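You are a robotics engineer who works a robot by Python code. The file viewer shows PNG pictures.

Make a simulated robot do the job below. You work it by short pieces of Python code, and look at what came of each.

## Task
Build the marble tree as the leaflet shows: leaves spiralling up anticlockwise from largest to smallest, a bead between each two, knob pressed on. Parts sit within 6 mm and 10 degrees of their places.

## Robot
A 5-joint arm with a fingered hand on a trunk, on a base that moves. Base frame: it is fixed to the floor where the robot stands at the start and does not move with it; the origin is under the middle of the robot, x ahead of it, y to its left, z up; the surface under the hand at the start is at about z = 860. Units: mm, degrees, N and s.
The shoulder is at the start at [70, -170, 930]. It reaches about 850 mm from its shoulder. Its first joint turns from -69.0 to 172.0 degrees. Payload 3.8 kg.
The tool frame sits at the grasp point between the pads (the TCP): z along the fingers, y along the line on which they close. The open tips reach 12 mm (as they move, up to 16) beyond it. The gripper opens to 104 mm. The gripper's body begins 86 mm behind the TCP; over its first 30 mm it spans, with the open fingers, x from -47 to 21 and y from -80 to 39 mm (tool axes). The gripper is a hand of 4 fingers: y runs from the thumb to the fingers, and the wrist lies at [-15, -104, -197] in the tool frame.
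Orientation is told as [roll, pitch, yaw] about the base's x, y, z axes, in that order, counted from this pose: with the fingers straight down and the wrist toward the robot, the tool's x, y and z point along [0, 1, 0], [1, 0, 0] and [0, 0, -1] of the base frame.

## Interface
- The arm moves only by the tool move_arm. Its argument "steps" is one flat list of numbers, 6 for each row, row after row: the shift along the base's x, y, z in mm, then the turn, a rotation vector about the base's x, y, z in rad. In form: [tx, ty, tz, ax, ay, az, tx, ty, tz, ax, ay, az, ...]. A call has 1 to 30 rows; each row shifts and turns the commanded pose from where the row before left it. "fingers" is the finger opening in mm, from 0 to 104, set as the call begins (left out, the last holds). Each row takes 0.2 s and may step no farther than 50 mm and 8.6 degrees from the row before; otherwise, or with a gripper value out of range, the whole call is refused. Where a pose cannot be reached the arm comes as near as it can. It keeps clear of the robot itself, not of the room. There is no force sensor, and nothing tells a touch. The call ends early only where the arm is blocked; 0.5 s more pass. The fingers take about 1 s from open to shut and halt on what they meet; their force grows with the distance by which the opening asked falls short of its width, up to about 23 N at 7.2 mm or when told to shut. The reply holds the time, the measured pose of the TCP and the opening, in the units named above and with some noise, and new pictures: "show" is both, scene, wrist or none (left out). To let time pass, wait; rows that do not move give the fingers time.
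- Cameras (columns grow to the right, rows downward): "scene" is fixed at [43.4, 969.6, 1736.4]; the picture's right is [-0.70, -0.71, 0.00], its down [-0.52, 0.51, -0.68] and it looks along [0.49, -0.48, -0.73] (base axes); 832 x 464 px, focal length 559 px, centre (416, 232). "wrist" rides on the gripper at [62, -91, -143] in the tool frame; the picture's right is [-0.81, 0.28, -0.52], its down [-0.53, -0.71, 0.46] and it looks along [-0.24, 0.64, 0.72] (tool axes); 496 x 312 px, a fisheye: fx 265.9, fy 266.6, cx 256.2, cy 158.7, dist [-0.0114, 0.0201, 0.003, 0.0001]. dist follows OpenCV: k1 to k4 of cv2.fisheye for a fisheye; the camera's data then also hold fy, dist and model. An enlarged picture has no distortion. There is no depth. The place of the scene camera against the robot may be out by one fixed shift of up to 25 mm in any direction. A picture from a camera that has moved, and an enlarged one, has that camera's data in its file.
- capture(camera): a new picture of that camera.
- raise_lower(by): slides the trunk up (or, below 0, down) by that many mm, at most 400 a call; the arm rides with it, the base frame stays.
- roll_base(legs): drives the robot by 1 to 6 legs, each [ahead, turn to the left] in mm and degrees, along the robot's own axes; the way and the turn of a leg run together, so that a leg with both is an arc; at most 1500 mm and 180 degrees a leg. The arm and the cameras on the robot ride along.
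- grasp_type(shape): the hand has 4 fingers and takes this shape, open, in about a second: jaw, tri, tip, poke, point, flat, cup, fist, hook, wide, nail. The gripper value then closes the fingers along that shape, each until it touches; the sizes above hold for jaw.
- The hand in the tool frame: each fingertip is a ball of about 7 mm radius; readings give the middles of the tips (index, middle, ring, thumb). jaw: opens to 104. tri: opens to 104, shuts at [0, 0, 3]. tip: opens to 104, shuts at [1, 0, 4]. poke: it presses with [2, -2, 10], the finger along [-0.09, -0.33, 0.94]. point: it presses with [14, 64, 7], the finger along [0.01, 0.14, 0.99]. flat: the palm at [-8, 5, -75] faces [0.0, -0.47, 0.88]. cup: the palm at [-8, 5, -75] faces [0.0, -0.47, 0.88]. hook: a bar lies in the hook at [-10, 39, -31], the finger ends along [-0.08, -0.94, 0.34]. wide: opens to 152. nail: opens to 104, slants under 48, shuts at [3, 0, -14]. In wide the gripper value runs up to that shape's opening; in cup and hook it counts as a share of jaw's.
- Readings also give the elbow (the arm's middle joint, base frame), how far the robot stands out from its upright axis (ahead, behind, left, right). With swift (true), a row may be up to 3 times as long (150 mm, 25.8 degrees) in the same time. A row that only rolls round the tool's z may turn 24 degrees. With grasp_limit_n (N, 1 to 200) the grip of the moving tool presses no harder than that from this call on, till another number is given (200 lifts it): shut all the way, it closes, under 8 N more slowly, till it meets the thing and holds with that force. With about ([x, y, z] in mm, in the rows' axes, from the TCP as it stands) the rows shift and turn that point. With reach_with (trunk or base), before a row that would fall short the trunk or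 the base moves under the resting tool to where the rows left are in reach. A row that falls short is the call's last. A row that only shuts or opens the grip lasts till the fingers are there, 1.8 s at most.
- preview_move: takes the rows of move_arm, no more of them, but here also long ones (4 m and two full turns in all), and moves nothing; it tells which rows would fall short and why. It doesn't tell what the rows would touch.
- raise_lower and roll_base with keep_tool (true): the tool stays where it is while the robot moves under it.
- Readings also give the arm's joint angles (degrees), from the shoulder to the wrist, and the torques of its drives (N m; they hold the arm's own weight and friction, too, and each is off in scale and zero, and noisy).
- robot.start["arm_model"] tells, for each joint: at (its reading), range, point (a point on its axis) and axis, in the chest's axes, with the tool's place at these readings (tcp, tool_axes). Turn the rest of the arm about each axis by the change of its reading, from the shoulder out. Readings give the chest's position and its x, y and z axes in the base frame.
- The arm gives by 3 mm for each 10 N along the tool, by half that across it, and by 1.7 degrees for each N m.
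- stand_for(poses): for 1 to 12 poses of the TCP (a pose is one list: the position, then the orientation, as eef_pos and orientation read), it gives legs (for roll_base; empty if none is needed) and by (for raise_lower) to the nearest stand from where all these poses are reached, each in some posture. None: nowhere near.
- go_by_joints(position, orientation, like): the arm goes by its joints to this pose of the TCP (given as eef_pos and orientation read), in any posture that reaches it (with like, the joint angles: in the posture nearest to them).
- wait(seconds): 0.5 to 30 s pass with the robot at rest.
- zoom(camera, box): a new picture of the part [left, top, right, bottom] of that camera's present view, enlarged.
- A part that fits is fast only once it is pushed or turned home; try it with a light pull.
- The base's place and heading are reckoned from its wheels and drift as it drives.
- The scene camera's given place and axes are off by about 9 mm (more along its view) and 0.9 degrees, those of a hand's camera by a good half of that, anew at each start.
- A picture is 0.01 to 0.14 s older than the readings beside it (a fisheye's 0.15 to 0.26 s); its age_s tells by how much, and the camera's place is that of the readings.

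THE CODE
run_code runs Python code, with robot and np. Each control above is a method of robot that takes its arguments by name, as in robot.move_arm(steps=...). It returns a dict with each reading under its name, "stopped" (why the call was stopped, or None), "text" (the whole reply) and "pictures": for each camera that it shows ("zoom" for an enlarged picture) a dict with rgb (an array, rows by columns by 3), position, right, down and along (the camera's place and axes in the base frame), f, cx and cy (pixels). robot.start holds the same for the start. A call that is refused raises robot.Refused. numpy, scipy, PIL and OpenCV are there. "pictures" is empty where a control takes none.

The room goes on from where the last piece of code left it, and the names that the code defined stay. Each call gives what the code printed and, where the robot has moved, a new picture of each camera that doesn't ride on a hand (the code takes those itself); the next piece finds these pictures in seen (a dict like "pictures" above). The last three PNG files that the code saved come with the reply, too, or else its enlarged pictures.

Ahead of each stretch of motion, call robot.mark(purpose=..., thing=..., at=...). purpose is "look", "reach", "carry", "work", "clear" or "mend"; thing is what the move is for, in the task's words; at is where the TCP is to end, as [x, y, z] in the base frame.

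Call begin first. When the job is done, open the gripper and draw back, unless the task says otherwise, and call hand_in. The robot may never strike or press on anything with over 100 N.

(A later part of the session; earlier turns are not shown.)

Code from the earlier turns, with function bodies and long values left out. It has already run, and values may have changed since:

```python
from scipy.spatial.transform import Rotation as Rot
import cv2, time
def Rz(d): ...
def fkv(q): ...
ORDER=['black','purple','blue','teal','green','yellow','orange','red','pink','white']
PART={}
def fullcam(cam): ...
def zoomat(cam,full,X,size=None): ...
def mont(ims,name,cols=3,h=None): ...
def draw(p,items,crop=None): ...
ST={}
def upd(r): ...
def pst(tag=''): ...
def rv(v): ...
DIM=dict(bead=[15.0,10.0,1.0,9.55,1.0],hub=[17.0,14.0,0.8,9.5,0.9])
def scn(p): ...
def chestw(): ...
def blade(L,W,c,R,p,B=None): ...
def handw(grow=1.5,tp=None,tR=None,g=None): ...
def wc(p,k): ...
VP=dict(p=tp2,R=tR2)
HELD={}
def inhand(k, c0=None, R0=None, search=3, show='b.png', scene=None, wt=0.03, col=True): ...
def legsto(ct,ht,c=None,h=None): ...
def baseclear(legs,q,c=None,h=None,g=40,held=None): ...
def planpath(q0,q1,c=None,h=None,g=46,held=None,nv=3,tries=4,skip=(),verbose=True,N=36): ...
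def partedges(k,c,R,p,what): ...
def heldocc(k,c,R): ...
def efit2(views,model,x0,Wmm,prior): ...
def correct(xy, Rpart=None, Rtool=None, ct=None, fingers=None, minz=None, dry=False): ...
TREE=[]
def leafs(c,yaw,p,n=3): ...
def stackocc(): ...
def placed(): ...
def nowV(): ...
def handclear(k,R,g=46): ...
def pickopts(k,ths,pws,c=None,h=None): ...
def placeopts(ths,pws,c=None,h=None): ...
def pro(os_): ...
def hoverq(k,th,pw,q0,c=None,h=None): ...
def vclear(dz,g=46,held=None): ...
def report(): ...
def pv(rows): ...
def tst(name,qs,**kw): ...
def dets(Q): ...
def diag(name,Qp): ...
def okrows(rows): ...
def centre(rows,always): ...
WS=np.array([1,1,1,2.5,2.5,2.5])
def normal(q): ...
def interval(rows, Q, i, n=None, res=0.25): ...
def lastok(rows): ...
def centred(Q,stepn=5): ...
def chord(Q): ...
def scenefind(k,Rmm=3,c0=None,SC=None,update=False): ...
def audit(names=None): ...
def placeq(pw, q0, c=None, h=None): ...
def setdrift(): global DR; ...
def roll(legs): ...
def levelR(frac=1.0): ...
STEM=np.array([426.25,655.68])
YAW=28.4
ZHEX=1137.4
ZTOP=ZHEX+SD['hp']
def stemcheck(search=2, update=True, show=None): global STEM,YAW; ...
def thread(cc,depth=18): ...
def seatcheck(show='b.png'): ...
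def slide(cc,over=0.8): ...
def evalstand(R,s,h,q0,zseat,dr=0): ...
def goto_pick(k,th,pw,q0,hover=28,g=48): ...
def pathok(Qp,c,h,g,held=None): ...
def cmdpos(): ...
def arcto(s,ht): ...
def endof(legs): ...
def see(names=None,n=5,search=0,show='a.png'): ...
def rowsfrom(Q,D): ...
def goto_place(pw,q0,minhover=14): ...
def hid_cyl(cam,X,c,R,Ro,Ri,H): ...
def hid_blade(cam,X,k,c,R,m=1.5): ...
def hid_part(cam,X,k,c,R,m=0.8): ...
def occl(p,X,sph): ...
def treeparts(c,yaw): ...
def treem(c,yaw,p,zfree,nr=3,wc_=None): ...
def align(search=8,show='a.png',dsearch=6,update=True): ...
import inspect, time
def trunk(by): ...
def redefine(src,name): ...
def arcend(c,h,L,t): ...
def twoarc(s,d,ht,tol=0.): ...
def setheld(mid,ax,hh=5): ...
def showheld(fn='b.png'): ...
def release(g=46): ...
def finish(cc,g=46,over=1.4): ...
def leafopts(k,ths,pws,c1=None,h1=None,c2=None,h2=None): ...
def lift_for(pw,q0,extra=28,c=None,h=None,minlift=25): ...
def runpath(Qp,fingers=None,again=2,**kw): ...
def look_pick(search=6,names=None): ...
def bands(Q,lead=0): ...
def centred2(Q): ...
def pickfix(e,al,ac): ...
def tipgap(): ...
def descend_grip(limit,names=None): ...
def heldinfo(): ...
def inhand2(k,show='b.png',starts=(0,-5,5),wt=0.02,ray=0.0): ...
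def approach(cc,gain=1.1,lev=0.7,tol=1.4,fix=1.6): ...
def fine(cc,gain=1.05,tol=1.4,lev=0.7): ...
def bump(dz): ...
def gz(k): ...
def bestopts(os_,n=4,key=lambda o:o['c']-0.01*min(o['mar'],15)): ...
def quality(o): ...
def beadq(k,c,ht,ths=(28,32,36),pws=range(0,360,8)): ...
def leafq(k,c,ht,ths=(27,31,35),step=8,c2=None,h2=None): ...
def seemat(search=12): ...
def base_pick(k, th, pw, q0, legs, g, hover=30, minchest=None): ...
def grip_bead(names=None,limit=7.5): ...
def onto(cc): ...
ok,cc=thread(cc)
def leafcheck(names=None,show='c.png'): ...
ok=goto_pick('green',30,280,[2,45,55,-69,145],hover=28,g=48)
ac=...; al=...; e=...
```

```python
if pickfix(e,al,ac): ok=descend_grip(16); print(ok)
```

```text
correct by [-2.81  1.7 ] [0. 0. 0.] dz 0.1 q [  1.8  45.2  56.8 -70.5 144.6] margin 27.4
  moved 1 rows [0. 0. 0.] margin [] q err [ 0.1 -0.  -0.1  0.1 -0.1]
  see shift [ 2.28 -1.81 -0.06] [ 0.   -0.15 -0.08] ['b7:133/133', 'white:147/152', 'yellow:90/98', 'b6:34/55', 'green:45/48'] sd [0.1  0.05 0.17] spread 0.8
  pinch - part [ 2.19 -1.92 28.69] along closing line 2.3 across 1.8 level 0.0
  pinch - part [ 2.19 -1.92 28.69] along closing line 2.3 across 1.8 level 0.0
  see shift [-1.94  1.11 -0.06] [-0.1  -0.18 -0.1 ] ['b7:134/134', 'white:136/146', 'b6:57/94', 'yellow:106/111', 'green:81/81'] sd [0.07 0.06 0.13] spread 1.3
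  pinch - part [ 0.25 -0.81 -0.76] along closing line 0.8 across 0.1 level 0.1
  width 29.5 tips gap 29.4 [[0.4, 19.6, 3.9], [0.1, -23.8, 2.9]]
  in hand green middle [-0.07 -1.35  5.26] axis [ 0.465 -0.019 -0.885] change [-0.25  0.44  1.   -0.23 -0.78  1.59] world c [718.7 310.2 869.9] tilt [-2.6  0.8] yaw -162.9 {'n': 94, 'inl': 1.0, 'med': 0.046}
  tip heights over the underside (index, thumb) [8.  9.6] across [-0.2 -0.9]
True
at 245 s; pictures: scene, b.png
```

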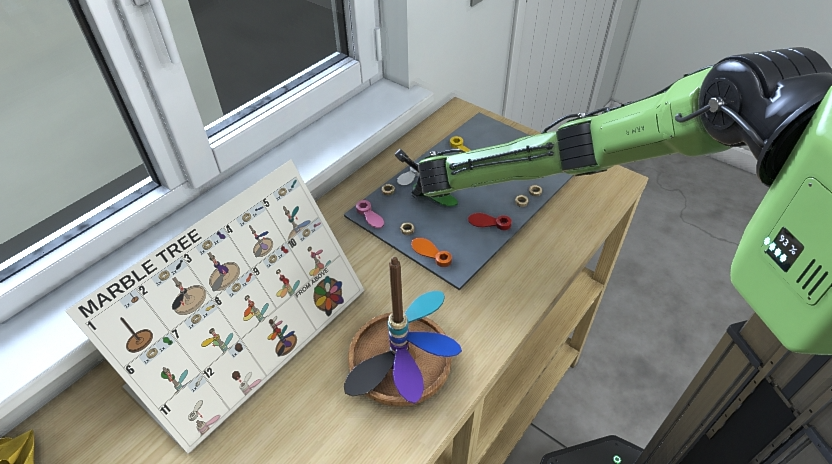

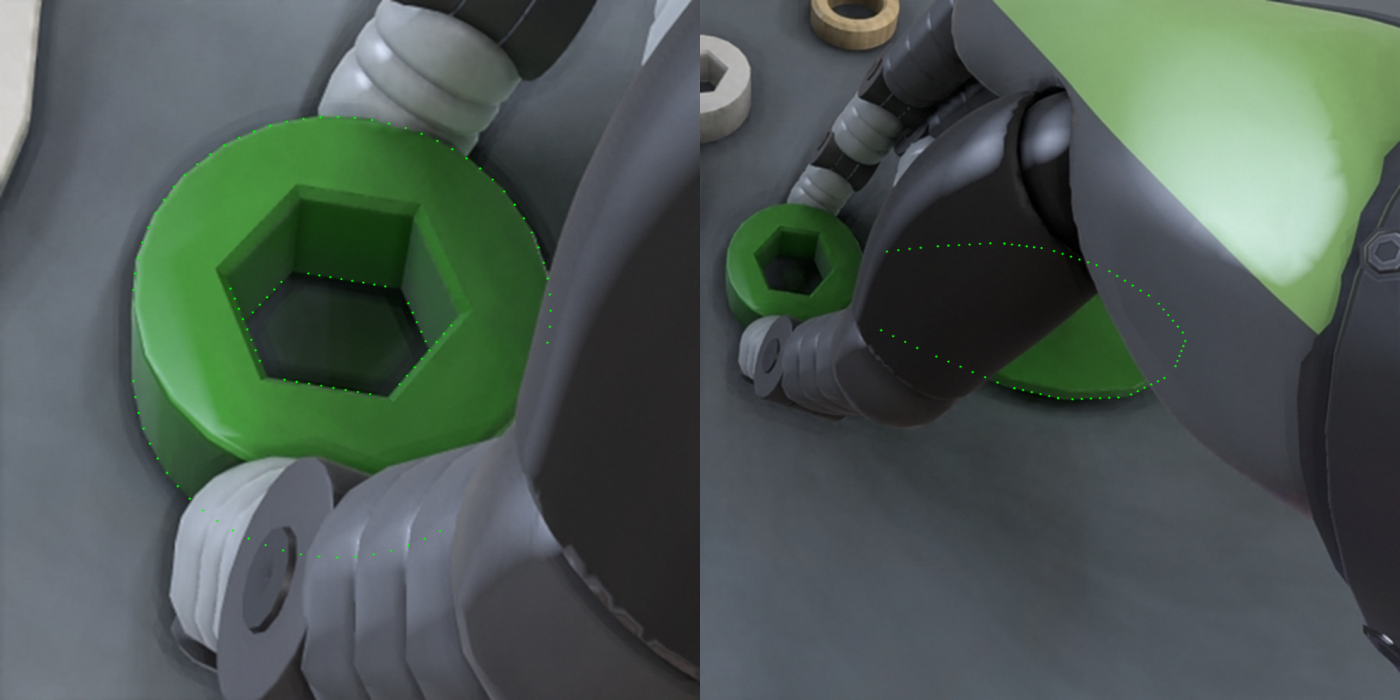

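```python
q2=lift_for(None,[-38,116,120,-10,143])
p_=fullcam('wrist'); print({k:v for k,v in p_.items() if k not in ('rgb',) and np.size(v)==1})
nm=['b7','white','yellow']
see(nm,search=3,show=None); print(VP['p'],ST['p'],ST['t'])
upd(robot.wait(seconds=0.5)); see(nm,search=0,show=None); print(VP['p'],ST['p'],ST['t'])
inhand('green',search=2,wt=0.05,wz=0.2); heldinfo(); print(placeq(None,q2)[:2],chestw())
```

```text
place q [-38.9 120.2 120.9 -12.8 146.7] chest 1425 now 1403
  lifted 49, tips gap 29.4
{'f': 265.9, 'cx': 256.2, 'cy': 158.7, 'fy': 266.6, 'model': 'fisheye', 'age_s': 0.209}
  see shift [-0.9  -0.8   0.51] [0.19 0.03 0.01] ['b7:132/132', 'white:152/156', 'yellow:92/93'] sd [0.19 0.06 0.28] spread 0.3
[715.13169766 307.76064116 931.44208185] [707.6 298.2 929.5] 246.2
  see shift [ 0.65  0.37 -0.12] [0.13 0.01 0.01] ['b7:133/133', 'white:150/156', 'yellow:89/92'] sd [0.2  0.06 0.28] 
[715.78629462 308.13128712 931.32159839] [707.7 298.5 930. ] 246.7
  in hand green middle [-0.83 -1.56  4.95] axis [ 0.469 -0.004 -0.883] change [ 0.04 -0.29 -0.11  0.82  0.39 -0.71] world c [717.5 310.  919.6] tilt [-2. -0.] yaw -163.6 {'n': 84, 'inl': 1.0, 'med': 0.046}
  tip heights over the underside (index, thumb) [8.4 9.3] across [ 0.6 -0.1]
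(array([-37.99610197, 119.60572775, 121.08088794, -12.40797888, 145.66581189]), np.float64(1419.9358166592)) (array([ -44.69005319,  369.34353653, 1451.7       ]), np.float64(60.58350395640572))
at 247 s; pictures: scene, b.png
```

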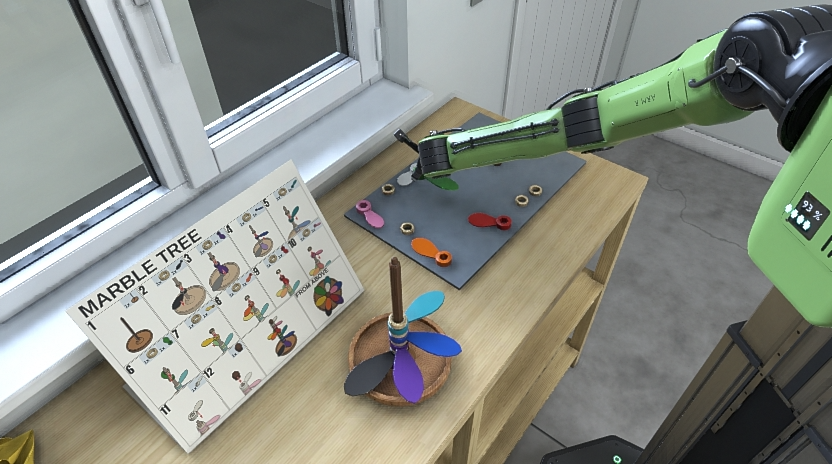

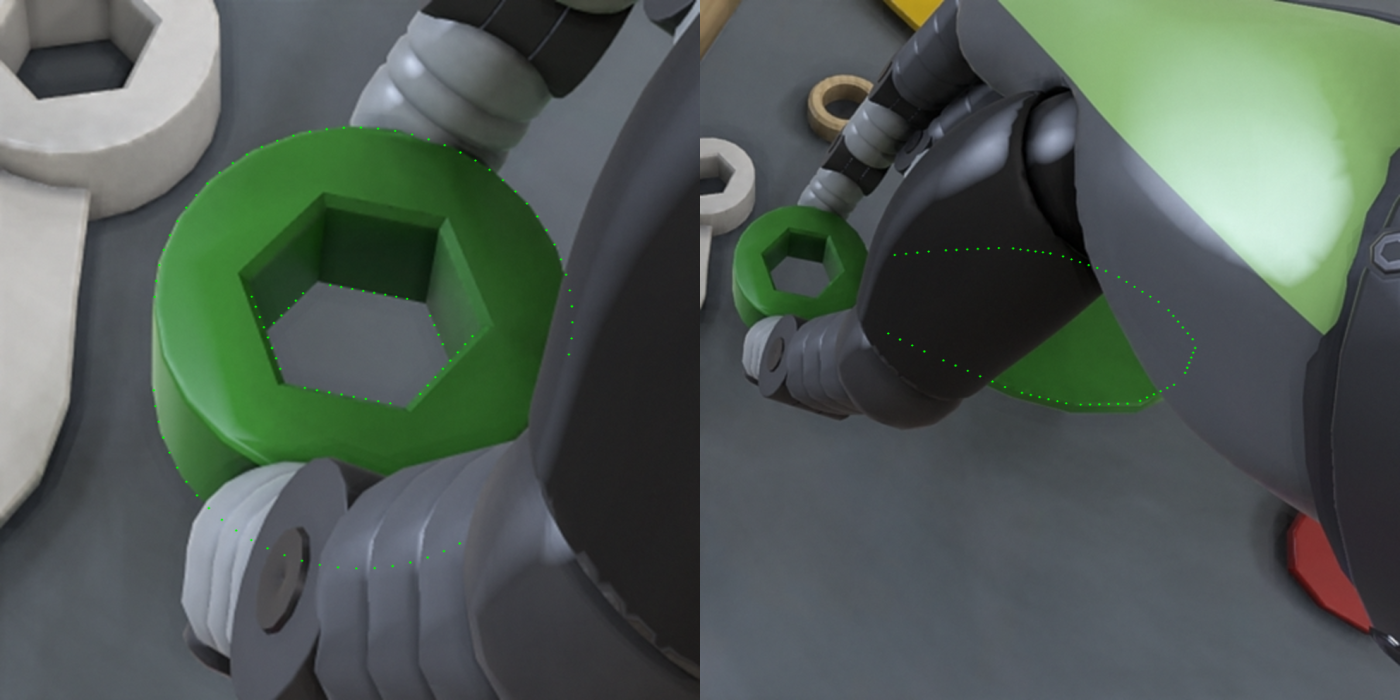

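```python
redefine(inspect.getsource(runpath).replace("np.vstack([rr,np.zeros((1,6))])","np.vstack([rr,np.zeros((2 if n<=2 else 1,6))])") if False else
 '''def runpath(Qp,fingers=None,again=2,**kw):
    for f in (1,.87,.75,.65,.56):
        rows,Q=mkrows(Qp,vmax=43*f,wmax=7.8*f,dqmax=10*f)
        if np.abs(chord(Q)).max()<0.45: break
    p0,R0=fkw(Qp[0]); n=len(rows); cuts=np.linspace(0,n,(n-1)//30+2).round().astype(int); offs=[]
    for a_,b_ in zip(cuts[:-1],cuts[1:]):
        rr=rows[a_:b_]; E0[:]=0
        if n>4: E0[:3]=np.clip(fkw(Q[a_])[0]-cmdpos(),-4,4)*0.8
        if n>4 or not okrows(rr): rr,e=centred2(Q[a_:b_+1]); offs.append(e)
        if rr is None: print('PREVIEW',offs,pv(rows[a_:b_])); return False
        if n<=4: rr=np.vstack([rr,np.zeros((2 if n<=2 else 1,6))])
        a=dict(steps=rr.ravel().tolist(),**kw)
        if fingers is not None: a['fingers']=fingers
        r=upd(robot.move_arm(**a)); short=[k for k in r if k.startswith('out of reach')]
        if r['stopped'] or short:
            print('STOPPED',r['stopped'],[r[k] for k in short],offs)
            if not r['stopped'] and np.abs(ST['q']-Qp[-1]).max()<0.9: break
            pf,Rf=fkw(ST['q']); VP['p'],VP['R']=o2w((pf+ST['p'])/2,ST['R'])
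            j=np.argmin(np.abs(Qp-ST['q']).max(1)); dev=np.abs(Qp[j]-ST['q']).max()
            if r['stopped'] or not again or dev>3 or j>len(Qp)-3: return False
            print('  going on along the same path, deviation %.1f'%dev)
            rest=Qp[j:]+np.outer(np.linspace(1,0,len(Qp)-j),ST['q']-Qp[j]); return runpath(rest,fingers,again-1,**kw)
    A=Rz(DR[2]); p1,R1=fkw(Qp[-1]); dR=A@R1@R0.T@A.T
    if n>4: pf,Rf=fkw(ST['q']); VP['p'],VP['R']=o2w((pf+ST['p'])/2,ST['R'])
    else: VP['p']=VP['p']+A@(p1-p0); VP['R']=dR@VP['R']
    print('  moved',n,'rows',E0[:3].round(1),offs,'q err',(ST['q']-Qp[-1]).round(1)); return True
''','runpath')
ok=goto_place(None,q2)
if ok: pst(); cc,RR=align(search=8); heldinfo()
```

```text
place q [-38.  119.6 121.1 -12.4 145.7] hover 32
  path 19 rows, 559 mm (straight 519), worst penalty 0.4 {'table': (31, 0.0), 'wall': (94, 0.05), 'parts': (41, 0.0), 'stem': (21, 1.0), 'tree': (159, 0.56)}
STOPPED None ["row 15 (row 15: the arm can't take that pose from this posture; short by 11.0 mm and 2.0 degrees)"] ['mean -0.1 slope -0.6 sd 0.6']
  going on along the same path, deviation 0.7
  moved 6 rows [ 2.1  2.3 -1.4] ['mean -0.5 slope 1.2 sd 0.9'] q err [-0.4  0.1 -0.3  0.1  0. ]
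 t 251.9 tcp [ 424.3  642.7 1191.1] psi 51.4 th 27.7 lev -0.6 q [-38.4 119.7 120.8 -12.3 145.7] chest [ -50.3  359.7 1452.3] h 60.32 g 29.5 | fk err [-0.4 -0.4  1.1] [-0.1 -0.  -0. ] stopped None
  align: search [-1.8 -0.5 -0.3] (574/531) hand shift [-0.2  0.8  1.7] [ 0.61  0.06 -0.71] in-hand change [0.2 0.5 0.3] [ 0.5  0.2 -1.4] ['shub:91/93', 'whub:65/66', 'wstem:133/194', 'sblade:31/34', 'wblade:3/6']
  part - stem xy [1.36 0.39] underside over peg top 31.7 tilt [ 0.2 -0.1] yaw off -1.5 sd [0.16 0.15 0.23 0.53 0.37]
  tip heights over the underside (index, thumb) [8.6 9.8] across [ 0.3 -1. ]
at 252 s; pictures: scene, a.png
```

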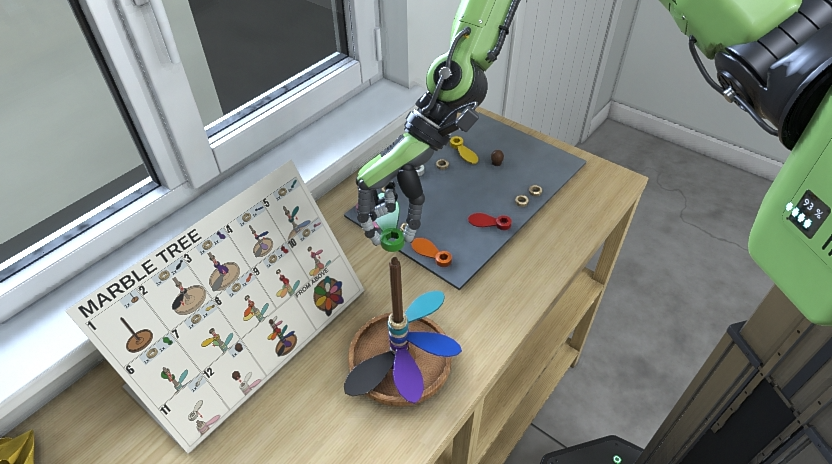

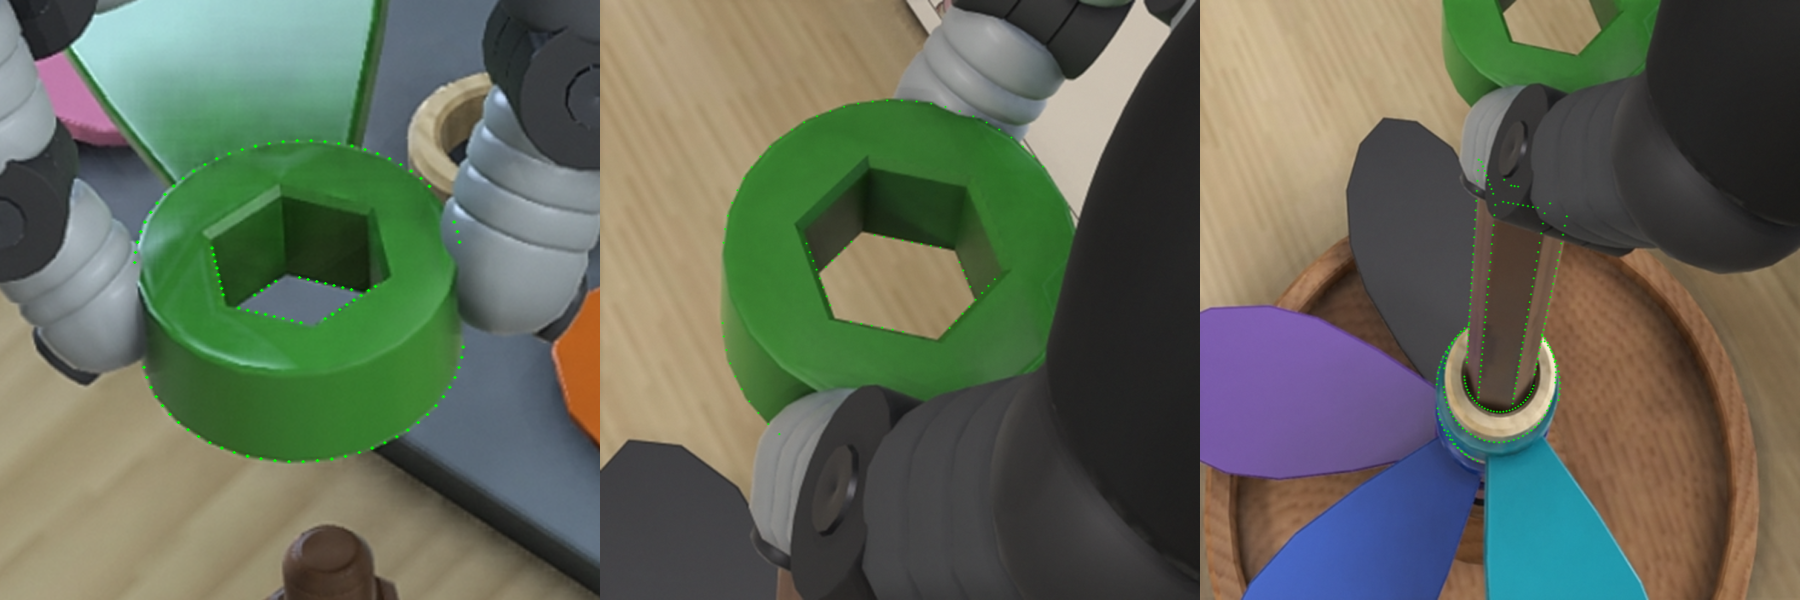

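```python
def onto(cc):
    k=HELD['k']; tol=1.4 if k in ORDER else 1.25; setdrift(); ok,cc=approach(cc,gain=1.0,fix=3.3,tol=tol)
    if not ok and -6<cc[2]-ZTOP<12 and np.linalg.norm(cc[:2]-STEM)<4.5: ok,cc=fine(cc,gain=1.0,tol=1.5)
    if ok: ok,cc=thread(cc)
    return ok,cc
ok,cc=onto(cc)
```

```text
drift [ 7.42 10.78  0.2 ] base s,d,h 373 8 60.5 residual [-0.3  0.6  1.7]
code154:2: RuntimeWarning: invalid value encountered in arccos
  k=HELD['k']; RR=VP['R']@HELD['R']; e=cc[:2]-STEM; tilt=np.degrees(np.arccos(RR[2,2]))
  align: search [-0.4 -0.1  0.1] (541/509) hand shift [ 0.5  0.7 -0.2] [0.65 0.16 0.31] in-hand change [-0.2  0.1 -0. ] [ 0.7 -0.6  0.4] ['shub:77/81', 'whub:60/62', 'wstem:132/174', 'sblade:25/32', 'wblade:14/16']
  part - stem xy [2.03 1.03] underside over peg top 1.8 tilt [-0.4 -0.8] yaw off -1.1 sd [0.16 0.15 0.25 0.46 0.33]
  correct by [-2.03 -1.03] [-0.  0.  0.] dz -1.2 q [-38.4 119.5 121.2 -12.8 145.5] margin 22.8
  moved 1 rows [0. 0. 0.] [] q err [-0.1  0.  -0.  -0.  -0.1]
  align: search [-2.1 -0.   0.4] (576/518) hand shift [-1.3  0.2  1.5] [ 0.36 -0.11 -0.11] in-hand change [-0.1  0.1  0.2] [ 0.1 -0.1  0.1] ['shub:70/75', 'whub:59/61', 'wstem:136/182', 'sblade:24/29', 'wblade:10/12']
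  part - stem xy [-0.8   0.27] underside over peg top 1.7 tilt [-0.5 -0.9] yaw off -1.0 sd [0.11 0.09 0.14 0.48 0.35]
  align: search [-0.7 -0.1 -0.1] (599/543) hand shift [ 0.8  0.5 -0.5] [ 0.25  0.08 -0.24] in-hand change [ 0.  -0.5 -0.9] [-0.3 -0.   0.5] ['shub:37/40', 'whub:44/46', 'wstem:177/225', 'sblade:20/28', 'wblade:12/13']
  part - stem xy [0.01 0.07] underside over peg top -28.8 tilt [-0.5 -0.6] yaw off -0.5 sd [0.09 0.09 0.14 0.71 0.52]
  threaded slip 1.1 tilt 0.7 [ 9.69  5.27 -0.59  0.14  0.1 ]
at 255 s; pictures: scene, a.png
```

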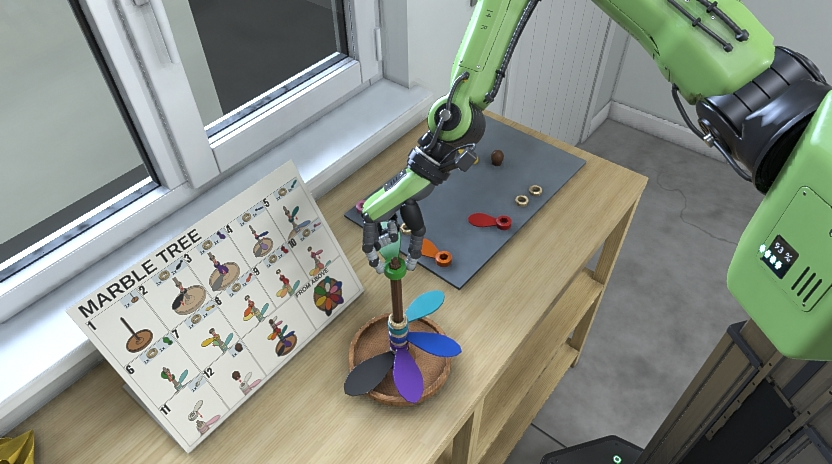

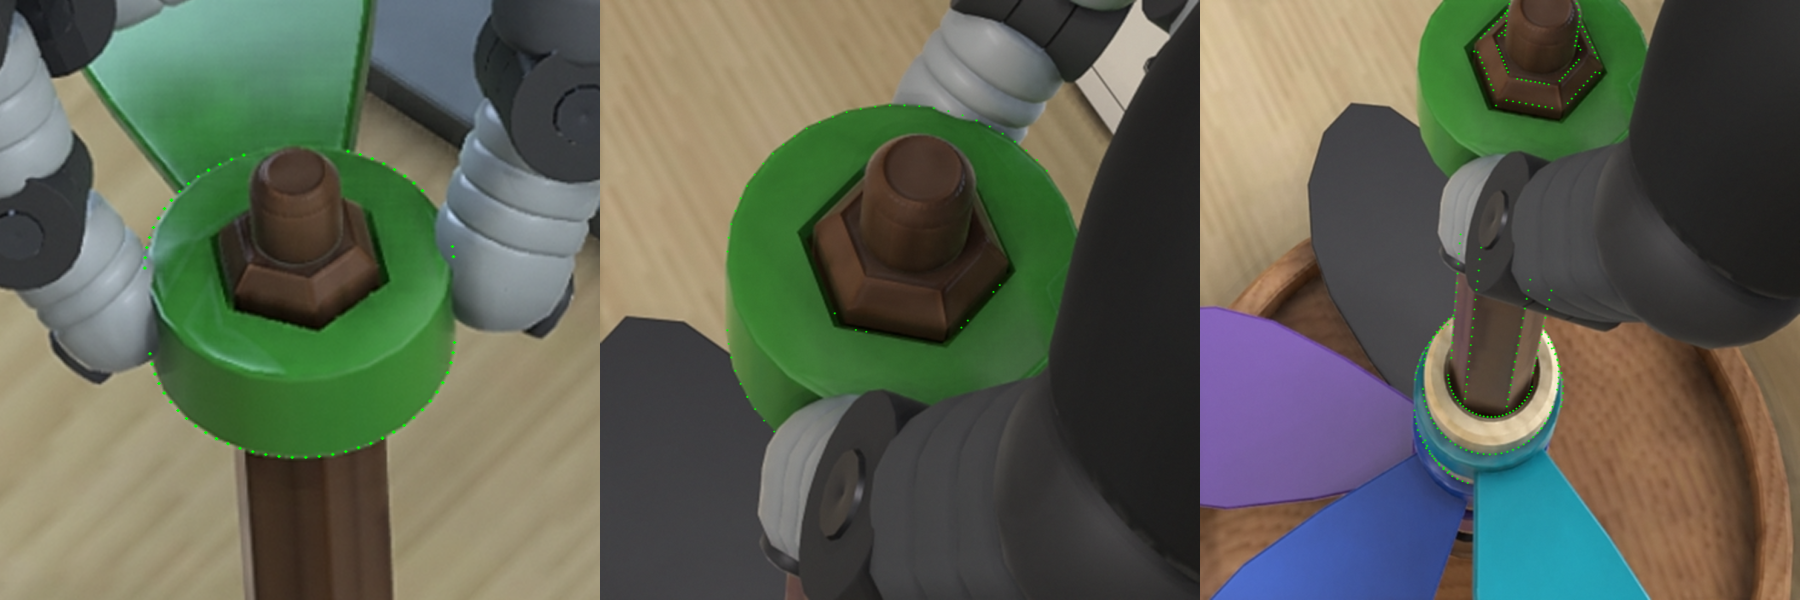

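```python
def tiltof(RR): return np.degrees(np.arcsin(np.hypot(RR[0,2],RR[1,2])))
for n_ in ('approach','fine','thread'): redefine(inspect.getsource(globals()[n_]).replace("np.degrees(np.arccos(RR[2,2]))","tiltof(RR)"),n_)
ok=finish(cc,48)
audit()
c,h=chestw()
v,a_,b_=beadq('b6',c,h); print(v); pro([a_,b_])
pro(sorted([o for o in pickopts('b6',[28,31,35,40],range(240,330,6)) if o['z']>1150],key=quality)[:8])
for h2 in (70,73,76,79):
    v,a_,b_=leafq('yellow',c,h,ths=(27,31,35,40),c2=c,h2=h2); print(h2,v); 
    if a_: pro([a_,b_])
```

```text
{'table': (130, 1.0), 'wall': (165, 1.0), 'parts': (238, 1.0), 'stem': (6, 0.0), 'tree': (1, 1.0)}
  slid [ 422.2  643.3 1008.4] [ 9.99  5.07 -0.7  -0.01  0.11] 25.4
  gap over seat 0.59 [0.08 0.03] ['s:55/60']
  gap over seat 0.98 [ 0.02 -0.02] ['s:57/69']
  stem moved by [ 0.04 -0.18  0.08] ['s:121/127']
  stack top 1015.0
  audit: yellow 4.0 (4%), orange 0.1 (63%), red 0.4 (82%), pink 0.1 (96%), white 0.5 (84%), b2 0.1 (83%), b3 0.1 (86%), b6 0.3 (38%), b7 0.3 (83%), b8 0.1 (38%)
0.7413715183565621
  th 28 psi 272 [ 16.  47.  19. -49. 139.] z 1425 c 0.74 mar 17 hc 12
  th 28 psi 40 [-40. 122. 127. -27. 155.] z 1437 c 0.73 mar 17 
  th 40 psi 276 [ -7.  51.  49. -55. 159.] z 1395 c 0.60 mar 13 hc 9
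  th 40 psi 270 [ -3.  50.  47. -61. 159.] z 1390 c 0.62 mar 13 hc 10
  th 35 psi 264 [  8.  48.  34. -61. 153.] z 1400 c 0.64 mar 19 hc 10
  th 35 psi 270 [  5.  48.  36. -56. 151.] z 1411 c 0.65 mar 21 hc 11
  th 35 psi 276 [  1.  48.  37. -51. 150.] z 1419 c 0.66 mar 22 hc 12
  th 40 psi 264 [  1.  50.  45. -66. 160.] z 1382 c 0.64 mar 12 hc 10
  th 40 psi 282 [-11.  52.  51. -50. 158.] z 1397 c 0.57 mar 14 hc 7
  th 35 psi 258 [ 12.  48.  32. -67. 154.] z 1386 c 0.67 mar 18 hc 10
70 1.4770697988902697
  th 35 psi 241.6897438450874 [ 30.  60.  14. -72. 146.] z 1265 c 1.48 mar 12 hc 39
  th 35 psi 106.39999999999998 [-40. 117.  88.  57. 115.] z 1387 c 1.44 mar 26 
73 1.2200967910394689
  th 27 psi 265.6897438450874 [  58.   85.   53. -107.   89.] z 872 c 0.85 mar 8 hc 37
  th 27 psi 130.39999999999998 [-48. 123.  82.  65.  93.] z 1415 c 1.22 mar 18 
76 0.9978633740281131
  th 27 psi 273.6897438450874 [  63.   86.   55. -105.   80.] z 850 c 0.80 mar 10 hc 37
  th 27 psi 138.39999999999998 [-54. 123.  78.  69.  85.] z 1444 c 0.99 mar 12 
79 1.0007421470768898
  th 40 psi 257.6897438450874 [ 15.  55.  16. -51. 152.] z 1349 c 0.96 mar 14 hc 36
  th 40 psi 122.39999999999998 [-50. 113.  74.  74. 103.] z 1426 c 1.00 mar 16
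at 258 s; pictures: scene, b.png
```

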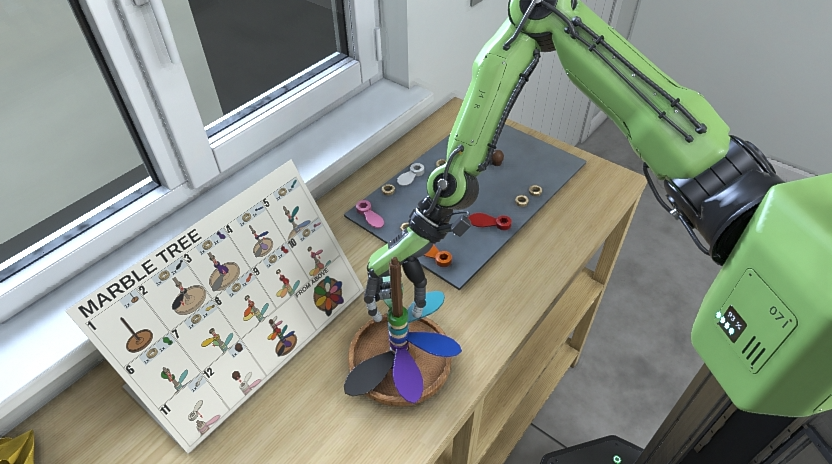

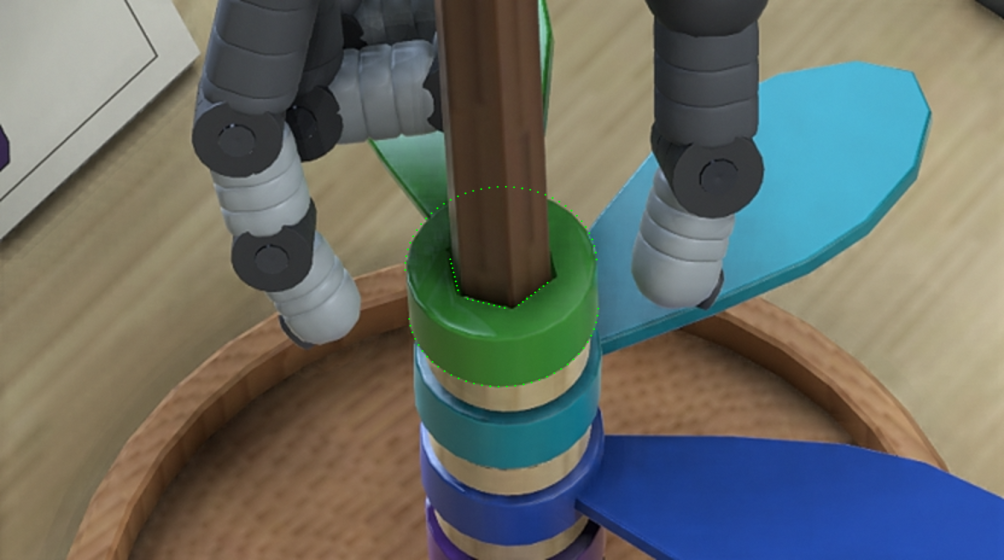

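```python
ok=goto_pick('b6',30,272,[12,47,25,-51,143],hover=28,g=44)
if ok: pst(); e,al,ac=look_pick()
```

```text
hover q [ 12.5  47.   23.9 -50.4 142.1] trunk by 181
{'table': (131, 0.0), 'wall': (165, 0.0), 'parts': (238, 0.0), 'stem': (10, 0.0), 'tree': (5, 0.0)}
  path 20 rows, 659 mm (straight 615), worst penalty 0.1 {'table': (30, 1.0), 'wall': (66, 0.83), 'parts': (23, 1.0), 'stem': (29, 0.04), 'tree': (105, 0.28)}
  moved 20 rows [ 0.6 -0.5 -1.6] ['mean 0.1 slope -0.0 sd 0.6'] q err [-0.7  0.1  1.  -0.4  0.4]
 t 265.2 tcp [735.4 191.6 907.8] psi -88.2 th 30.2 lev 0.1 q [ 11.8  47.1  24.9 -50.8 142.5] chest [ -50.6  360.8 1451.3] h 60.32 g 44.1 | fk err [-0.4 -1.8  0.1] [ 0.   0.  -0.2] stopped None
  see shift [ 1.31 -1.5   0.2 ] [-0.12 -0.3   0.55] ['white:101/101', 'yellow:86/86', 'b6:44/46'] sd [0.16 0.09 0.31] spread 0.8
  drift [ 7.91 10.19  0.23] base s,d,h 373 8 60.6 residual [ 0.9 -1.3  0.2]
  target vs map [-0.1 -0.2  0.1] on mat [-0.1 -0.2] yaw 0.0 {'n': 47, 'inl': 0.98, 'med': 0.024}
  pinch - part [ 1.37 -1.58 27.34] along closing line 1.8 across 1.3 level 0.2
at 265 s; pictures: scene, a.png, b.png
```

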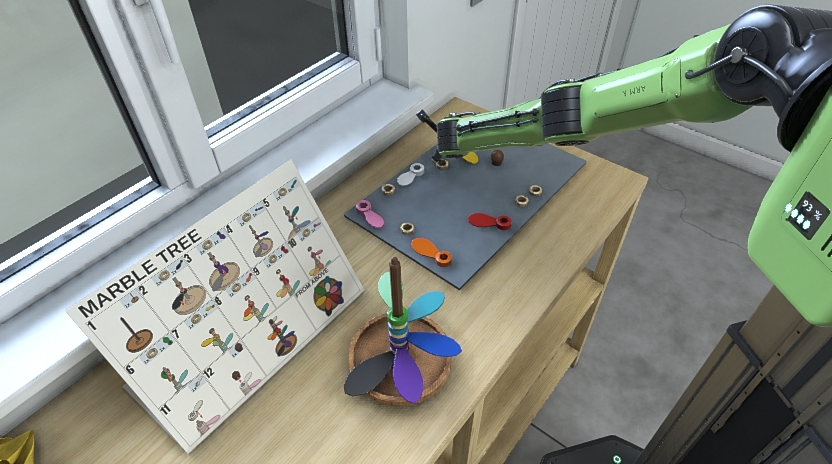

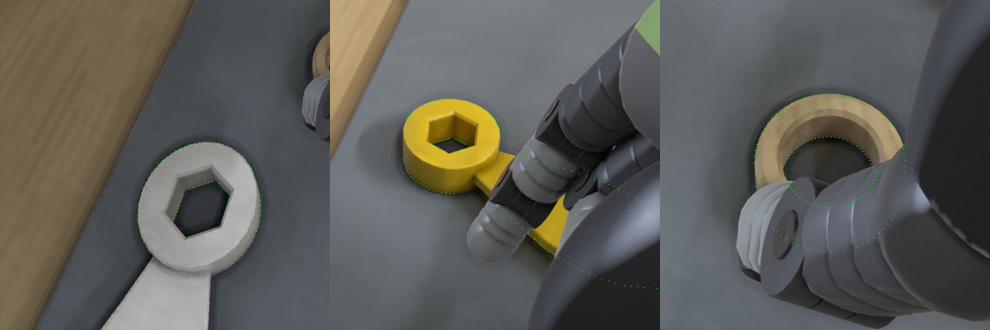

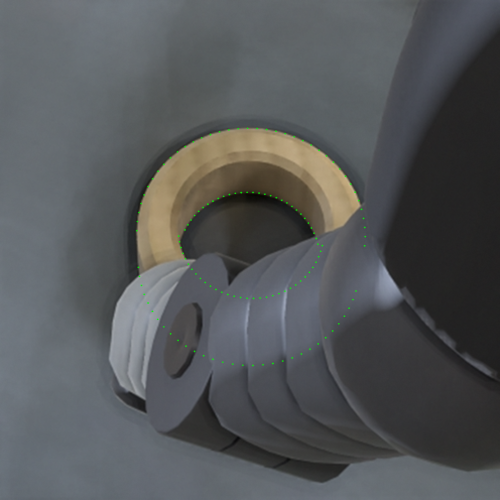

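```python
ok=grip_bead(); print(ok)
```

```text
pinch - part [ 1.37 -1.58 27.34] along closing line 1.8 across 1.3 level 0.2
  see shift [-0.67 -1.14  0.95] [-0.02 -0.29  0.04] ['white:103/103', 'yellow:86/86', 'b6:82/82'] sd [0.08 0.11 0.22] spread 0.7
  pinch - part [ 0.7  -2.73  0.05] along closing line 2.8 across 0.6 level 0.1
  width 33.5 tips gap 33.7 [[0.4, 23.2, 4.2], [0.9, -24.5, 2.6]]
  rose 1 mm: width 24.8 tips gap 26.5 [[-0.1, 18.0, 4.0], [0.9, -22.5, 2.6]]
  in hand b6 middle [-2.56 -1.02  6.94] axis [ 0.508  0.017 -0.861] change [ 0.16 -0.01  0.5   0.87  0.09  0.  ] world c [744.3 204.4 869.4] tilt [ 0.1 -0.9] yaw 0.0 {'n': 75, 'inl': 0.92, 'med': 0.029}
  tip heights over the underside (index, thumb) [ 9.1 10.1] across [0.6 0.8]
True
at 268 s; pictures: scene, b.png
```

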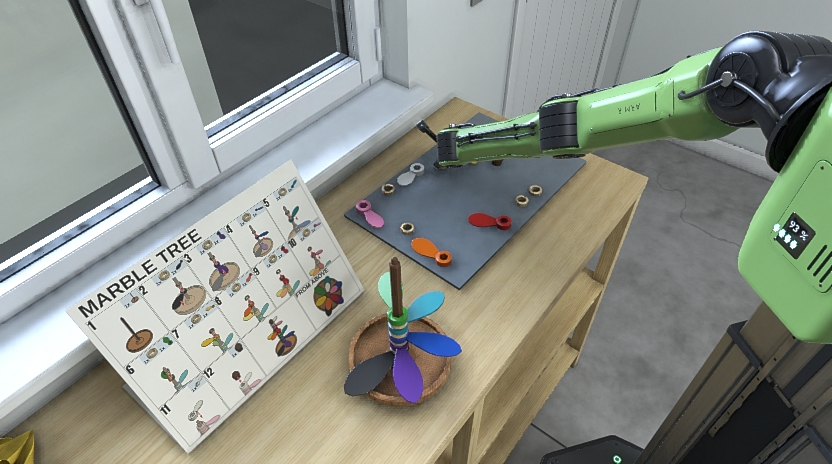

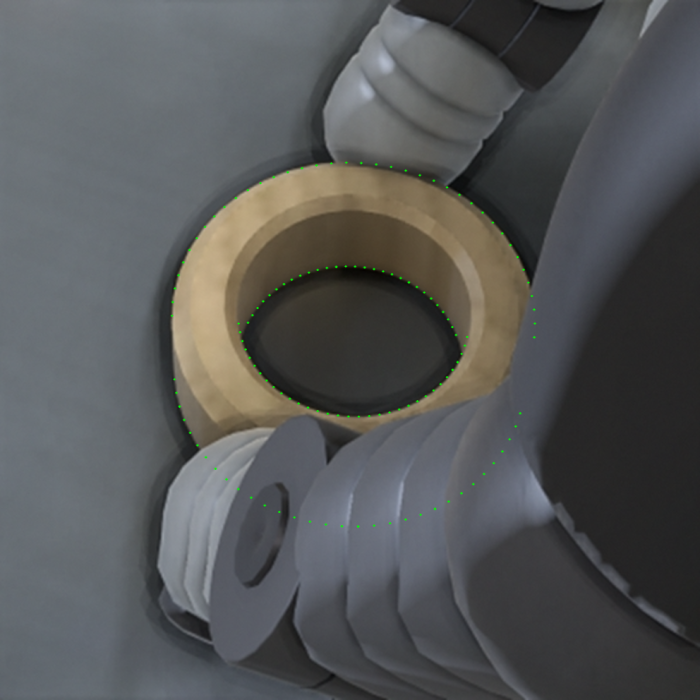

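```python
def carry_bead(pw,q0,extra=28):
    k=HELD['k']; q2=lift_for(pw,q0,extra=extra); old=HELD['R'][:,2].copy()
    inhand(k,search=1.5,wt=0.1,wz=1.0); heldinfo(); ch=np.degrees(np.arccos(min(1,old@HELD['R'][:,2]/np.linalg.norm(old)/np.linalg.norm(HELD['R'][:,2]))))
    if ch>4.5 or not 24<tipgap()<30: print('  BEAD MOVED',ch); return False,None
    if not goto_place(pw,q2): return False,None
    pst(); cc,RR=align(search=8); heldinfo(); return True,cc
ok,cc=carry_bead(42,[-39,119,126,-24,153])
```

```text
place q [-37.9 117.1 126.  -23.7 151.1] chest 1420 now 1424
  lifted 25, tips gap 27.9
  in hand b6 middle [-3.48 -0.89  6.41] axis [ 0.52   0.004 -0.854] change [ 0.13  0.03 -0.01 -0.83  0.73  0.  ] world c [743.2 204.1 894.4] tilt [ 0.8 -0. ] yaw -0.0 {'n': 71, 'inl': 0.9, 'med': 0.031}
  tip heights over the underside (index, thumb) [8.1 9.8] across [1.5 1.5]
  place q [-37.8 117.5 126.  -22.8 152.3] hover 30
  path 21 rows, 690 mm (straight 620), worst penalty 0.4 {'table': (14, 0.0), 'wall': (61, 0.13), 'parts': (25, 0.06), 'stem': (19, 1.0), 'tree': (132, 0.64)}
STOPPED None ["row 14 (row 14: the arm can't take that pose from this posture; short by 20.0 mm and 3.0 degrees)"] ['mean 0.0 slope 0.5 sd 0.7']
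  going on along the same path, deviation 1.4
  moved 8 rows [ 1.9 -3.2  1.2] ['mean 0.1 slope 0.8 sd 0.8'] q err [ 0.2 -0.1 -0.4  0.7  0.2]
 t 274.0 tcp [ 420.7  645.4 1192.8] psi 41.9 th 31.9 lev 0.1 q [-37.6 117.4 125.6 -22.1 152.5] chest [ -50.6  360.3 1450.1] h 60.32 g 22.4 | fk err [-0.4 -0.6 -0.7] [0.1 0.1 0.1] stopped None
  align: search [-0.  -0.9 -0. ] (516/462) hand shift [ 1.4  1.6 -1.2] [ 0.7  -0.41 -0.03] in-hand change [ 1.5 -0.8 -1.3] [1.5 0.5 0. ] ['shub:112/113', 'whub:68/72', 'wstem:144/205']
  part - stem xy [-0.16  3.21] underside over peg top 32.9 tilt [ 0.9 -1.9]  sd [0.15 0.13 0.21 0.51 0.47]
  tip heights over the underside (index, thumb) [6.3 8.4] across [1.  1.9]
at 274 s; pictures: scene, b.png, a.png
```

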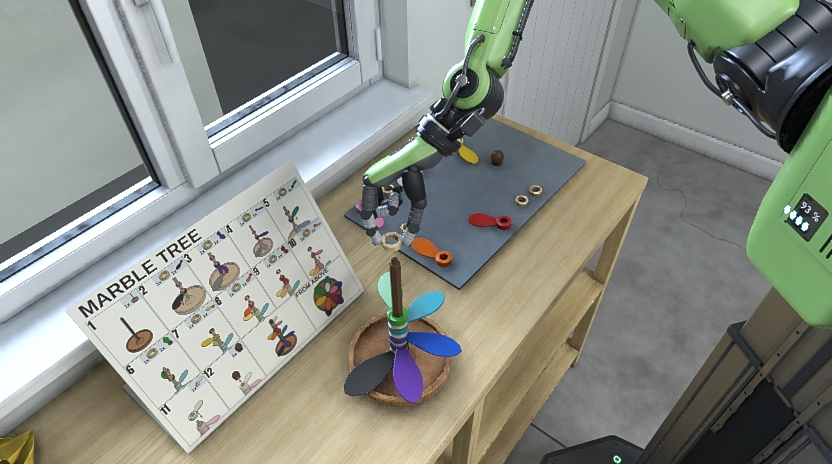

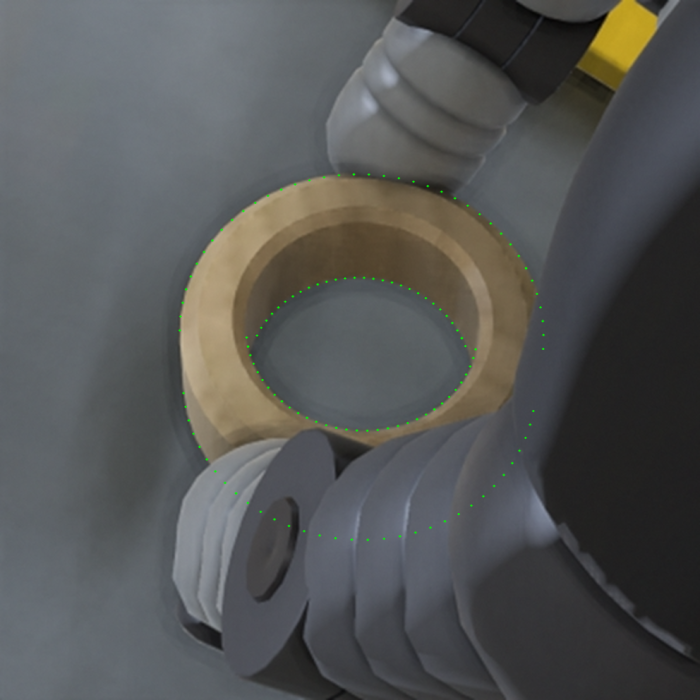

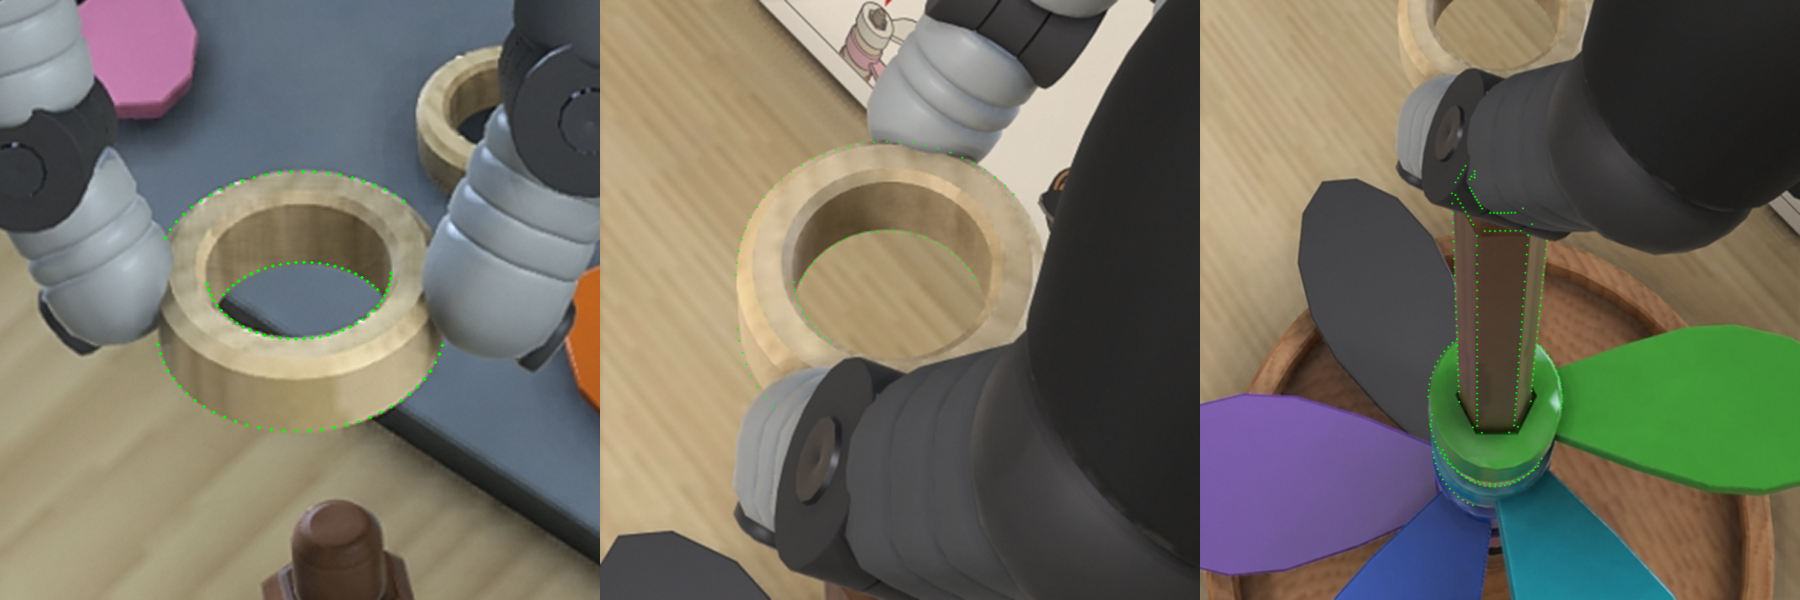

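```python
def chordN(Q,N):
    p,R,_,_=fkv(Q); pm,Rm,_,J=fkv((Q[1:]+Q[:-1])/2); A=ST['Rc']
    Rh=Rot.from_rotvec(Rot.from_matrix(R[1:]@R[:-1].transpose(0,2,1)).as_rotvec()/2).as_matrix()@R[:-1]
    e=np.c_[((p[1:]+p[:-1])/2-pm)@A.T,np.degrees(Rot.from_matrix(Rh@Rm.transpose(0,2,1)).as_rotvec())@A.T]*WS
    return (e*np.c_[N[:,:3],np.degrees(N[:,3:])]*WS).sum(1)
src=inspect.getsource(centred2).replace("    return rowsfrom(Q,N*es_[:,None])","    ch=chordN(Q,N); es_=es_-0.5*np.r_[(ch[:-1]+ch[1:])/2,0]\n    return rowsfrom(Q,N*es_[:,None])").replace("'mean %.1f slope %.1f sd %.1f'%(m,sl,ee.std())","'mean %.1f slope %.1f sd %.1f chord %.2f Nz %.1f'%(m,sl,ee.std(),ch[np.abs(ch).argmax()],N[n//2,2])")
redefine(src,'centred2')
ok,cc=onto(cc)
```

```text
drift [ 7.87 10.74  0.2 ] base s,d,h 373 8 60.5 residual [ 1.1  1.3 -1.2]
  align: search [-0.7  0.6  0.2] (448/428) hand shift [-1.   0.6 -0. ] [ 0.34  0.06 -0.01] in-hand change [-0.1  0.1  0.1] [-0.6  0.1  0. ] ['shub:110/113', 'whub:67/73', 'wstem:131/156']
  part - stem xy [-1.12  3.74] underside over peg top 1.9 tilt [ 1.1 -1.3]  sd [0.17 0.15 0.26 0.54 0.5 ]
  correct by [ 1.12 -3.74] [ 0.  0. -0.] dz -5.1 q [-38.  116.1 125.4 -22.2 151.2] margin 18.6
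  moved 1 rows [0. 0. 0.] [] q err [-0.  -0.1 -0.   0.1 -0.2]
  align: search [-0.9 -0.   0.2] (506/416) hand shift [-0.3  0.4  1. ] [ 0.28 -0.05 -0.05] in-hand change [-0.   0.   0.2] [ 0.3 -0.   0. ] ['shub:111/114', 'whub:69/74', 'wstem:142/159']
  part - stem xy [-0.04  0.4 ] underside over peg top -2.5 tilt [ 1.  -1.6]  sd [0.11 0.09 0.15 0.53 0.48]
  align: search [-0.4  0.1 -0. ] (485/409) hand shift [ 0.1 -0.3  0.6] [ 0.33 -0.06 -0.  ] in-hand change [0.  0.1 0. ] [-0.1  0.   0. ] ['shub:53/56', 'whub:26/26', 'wstem:155/181']
  part - stem xy [0.12 0.23] underside over peg top -28.6 tilt [ 1.1 -1.6]  sd [0.12 0.1  0.21 1.04 0.98]
  threaded slip 0.1 tilt 1.9 [ 8.92  5.23 -0.24  0.    0.08]
at 277 s; pictures: scene, a.png
```

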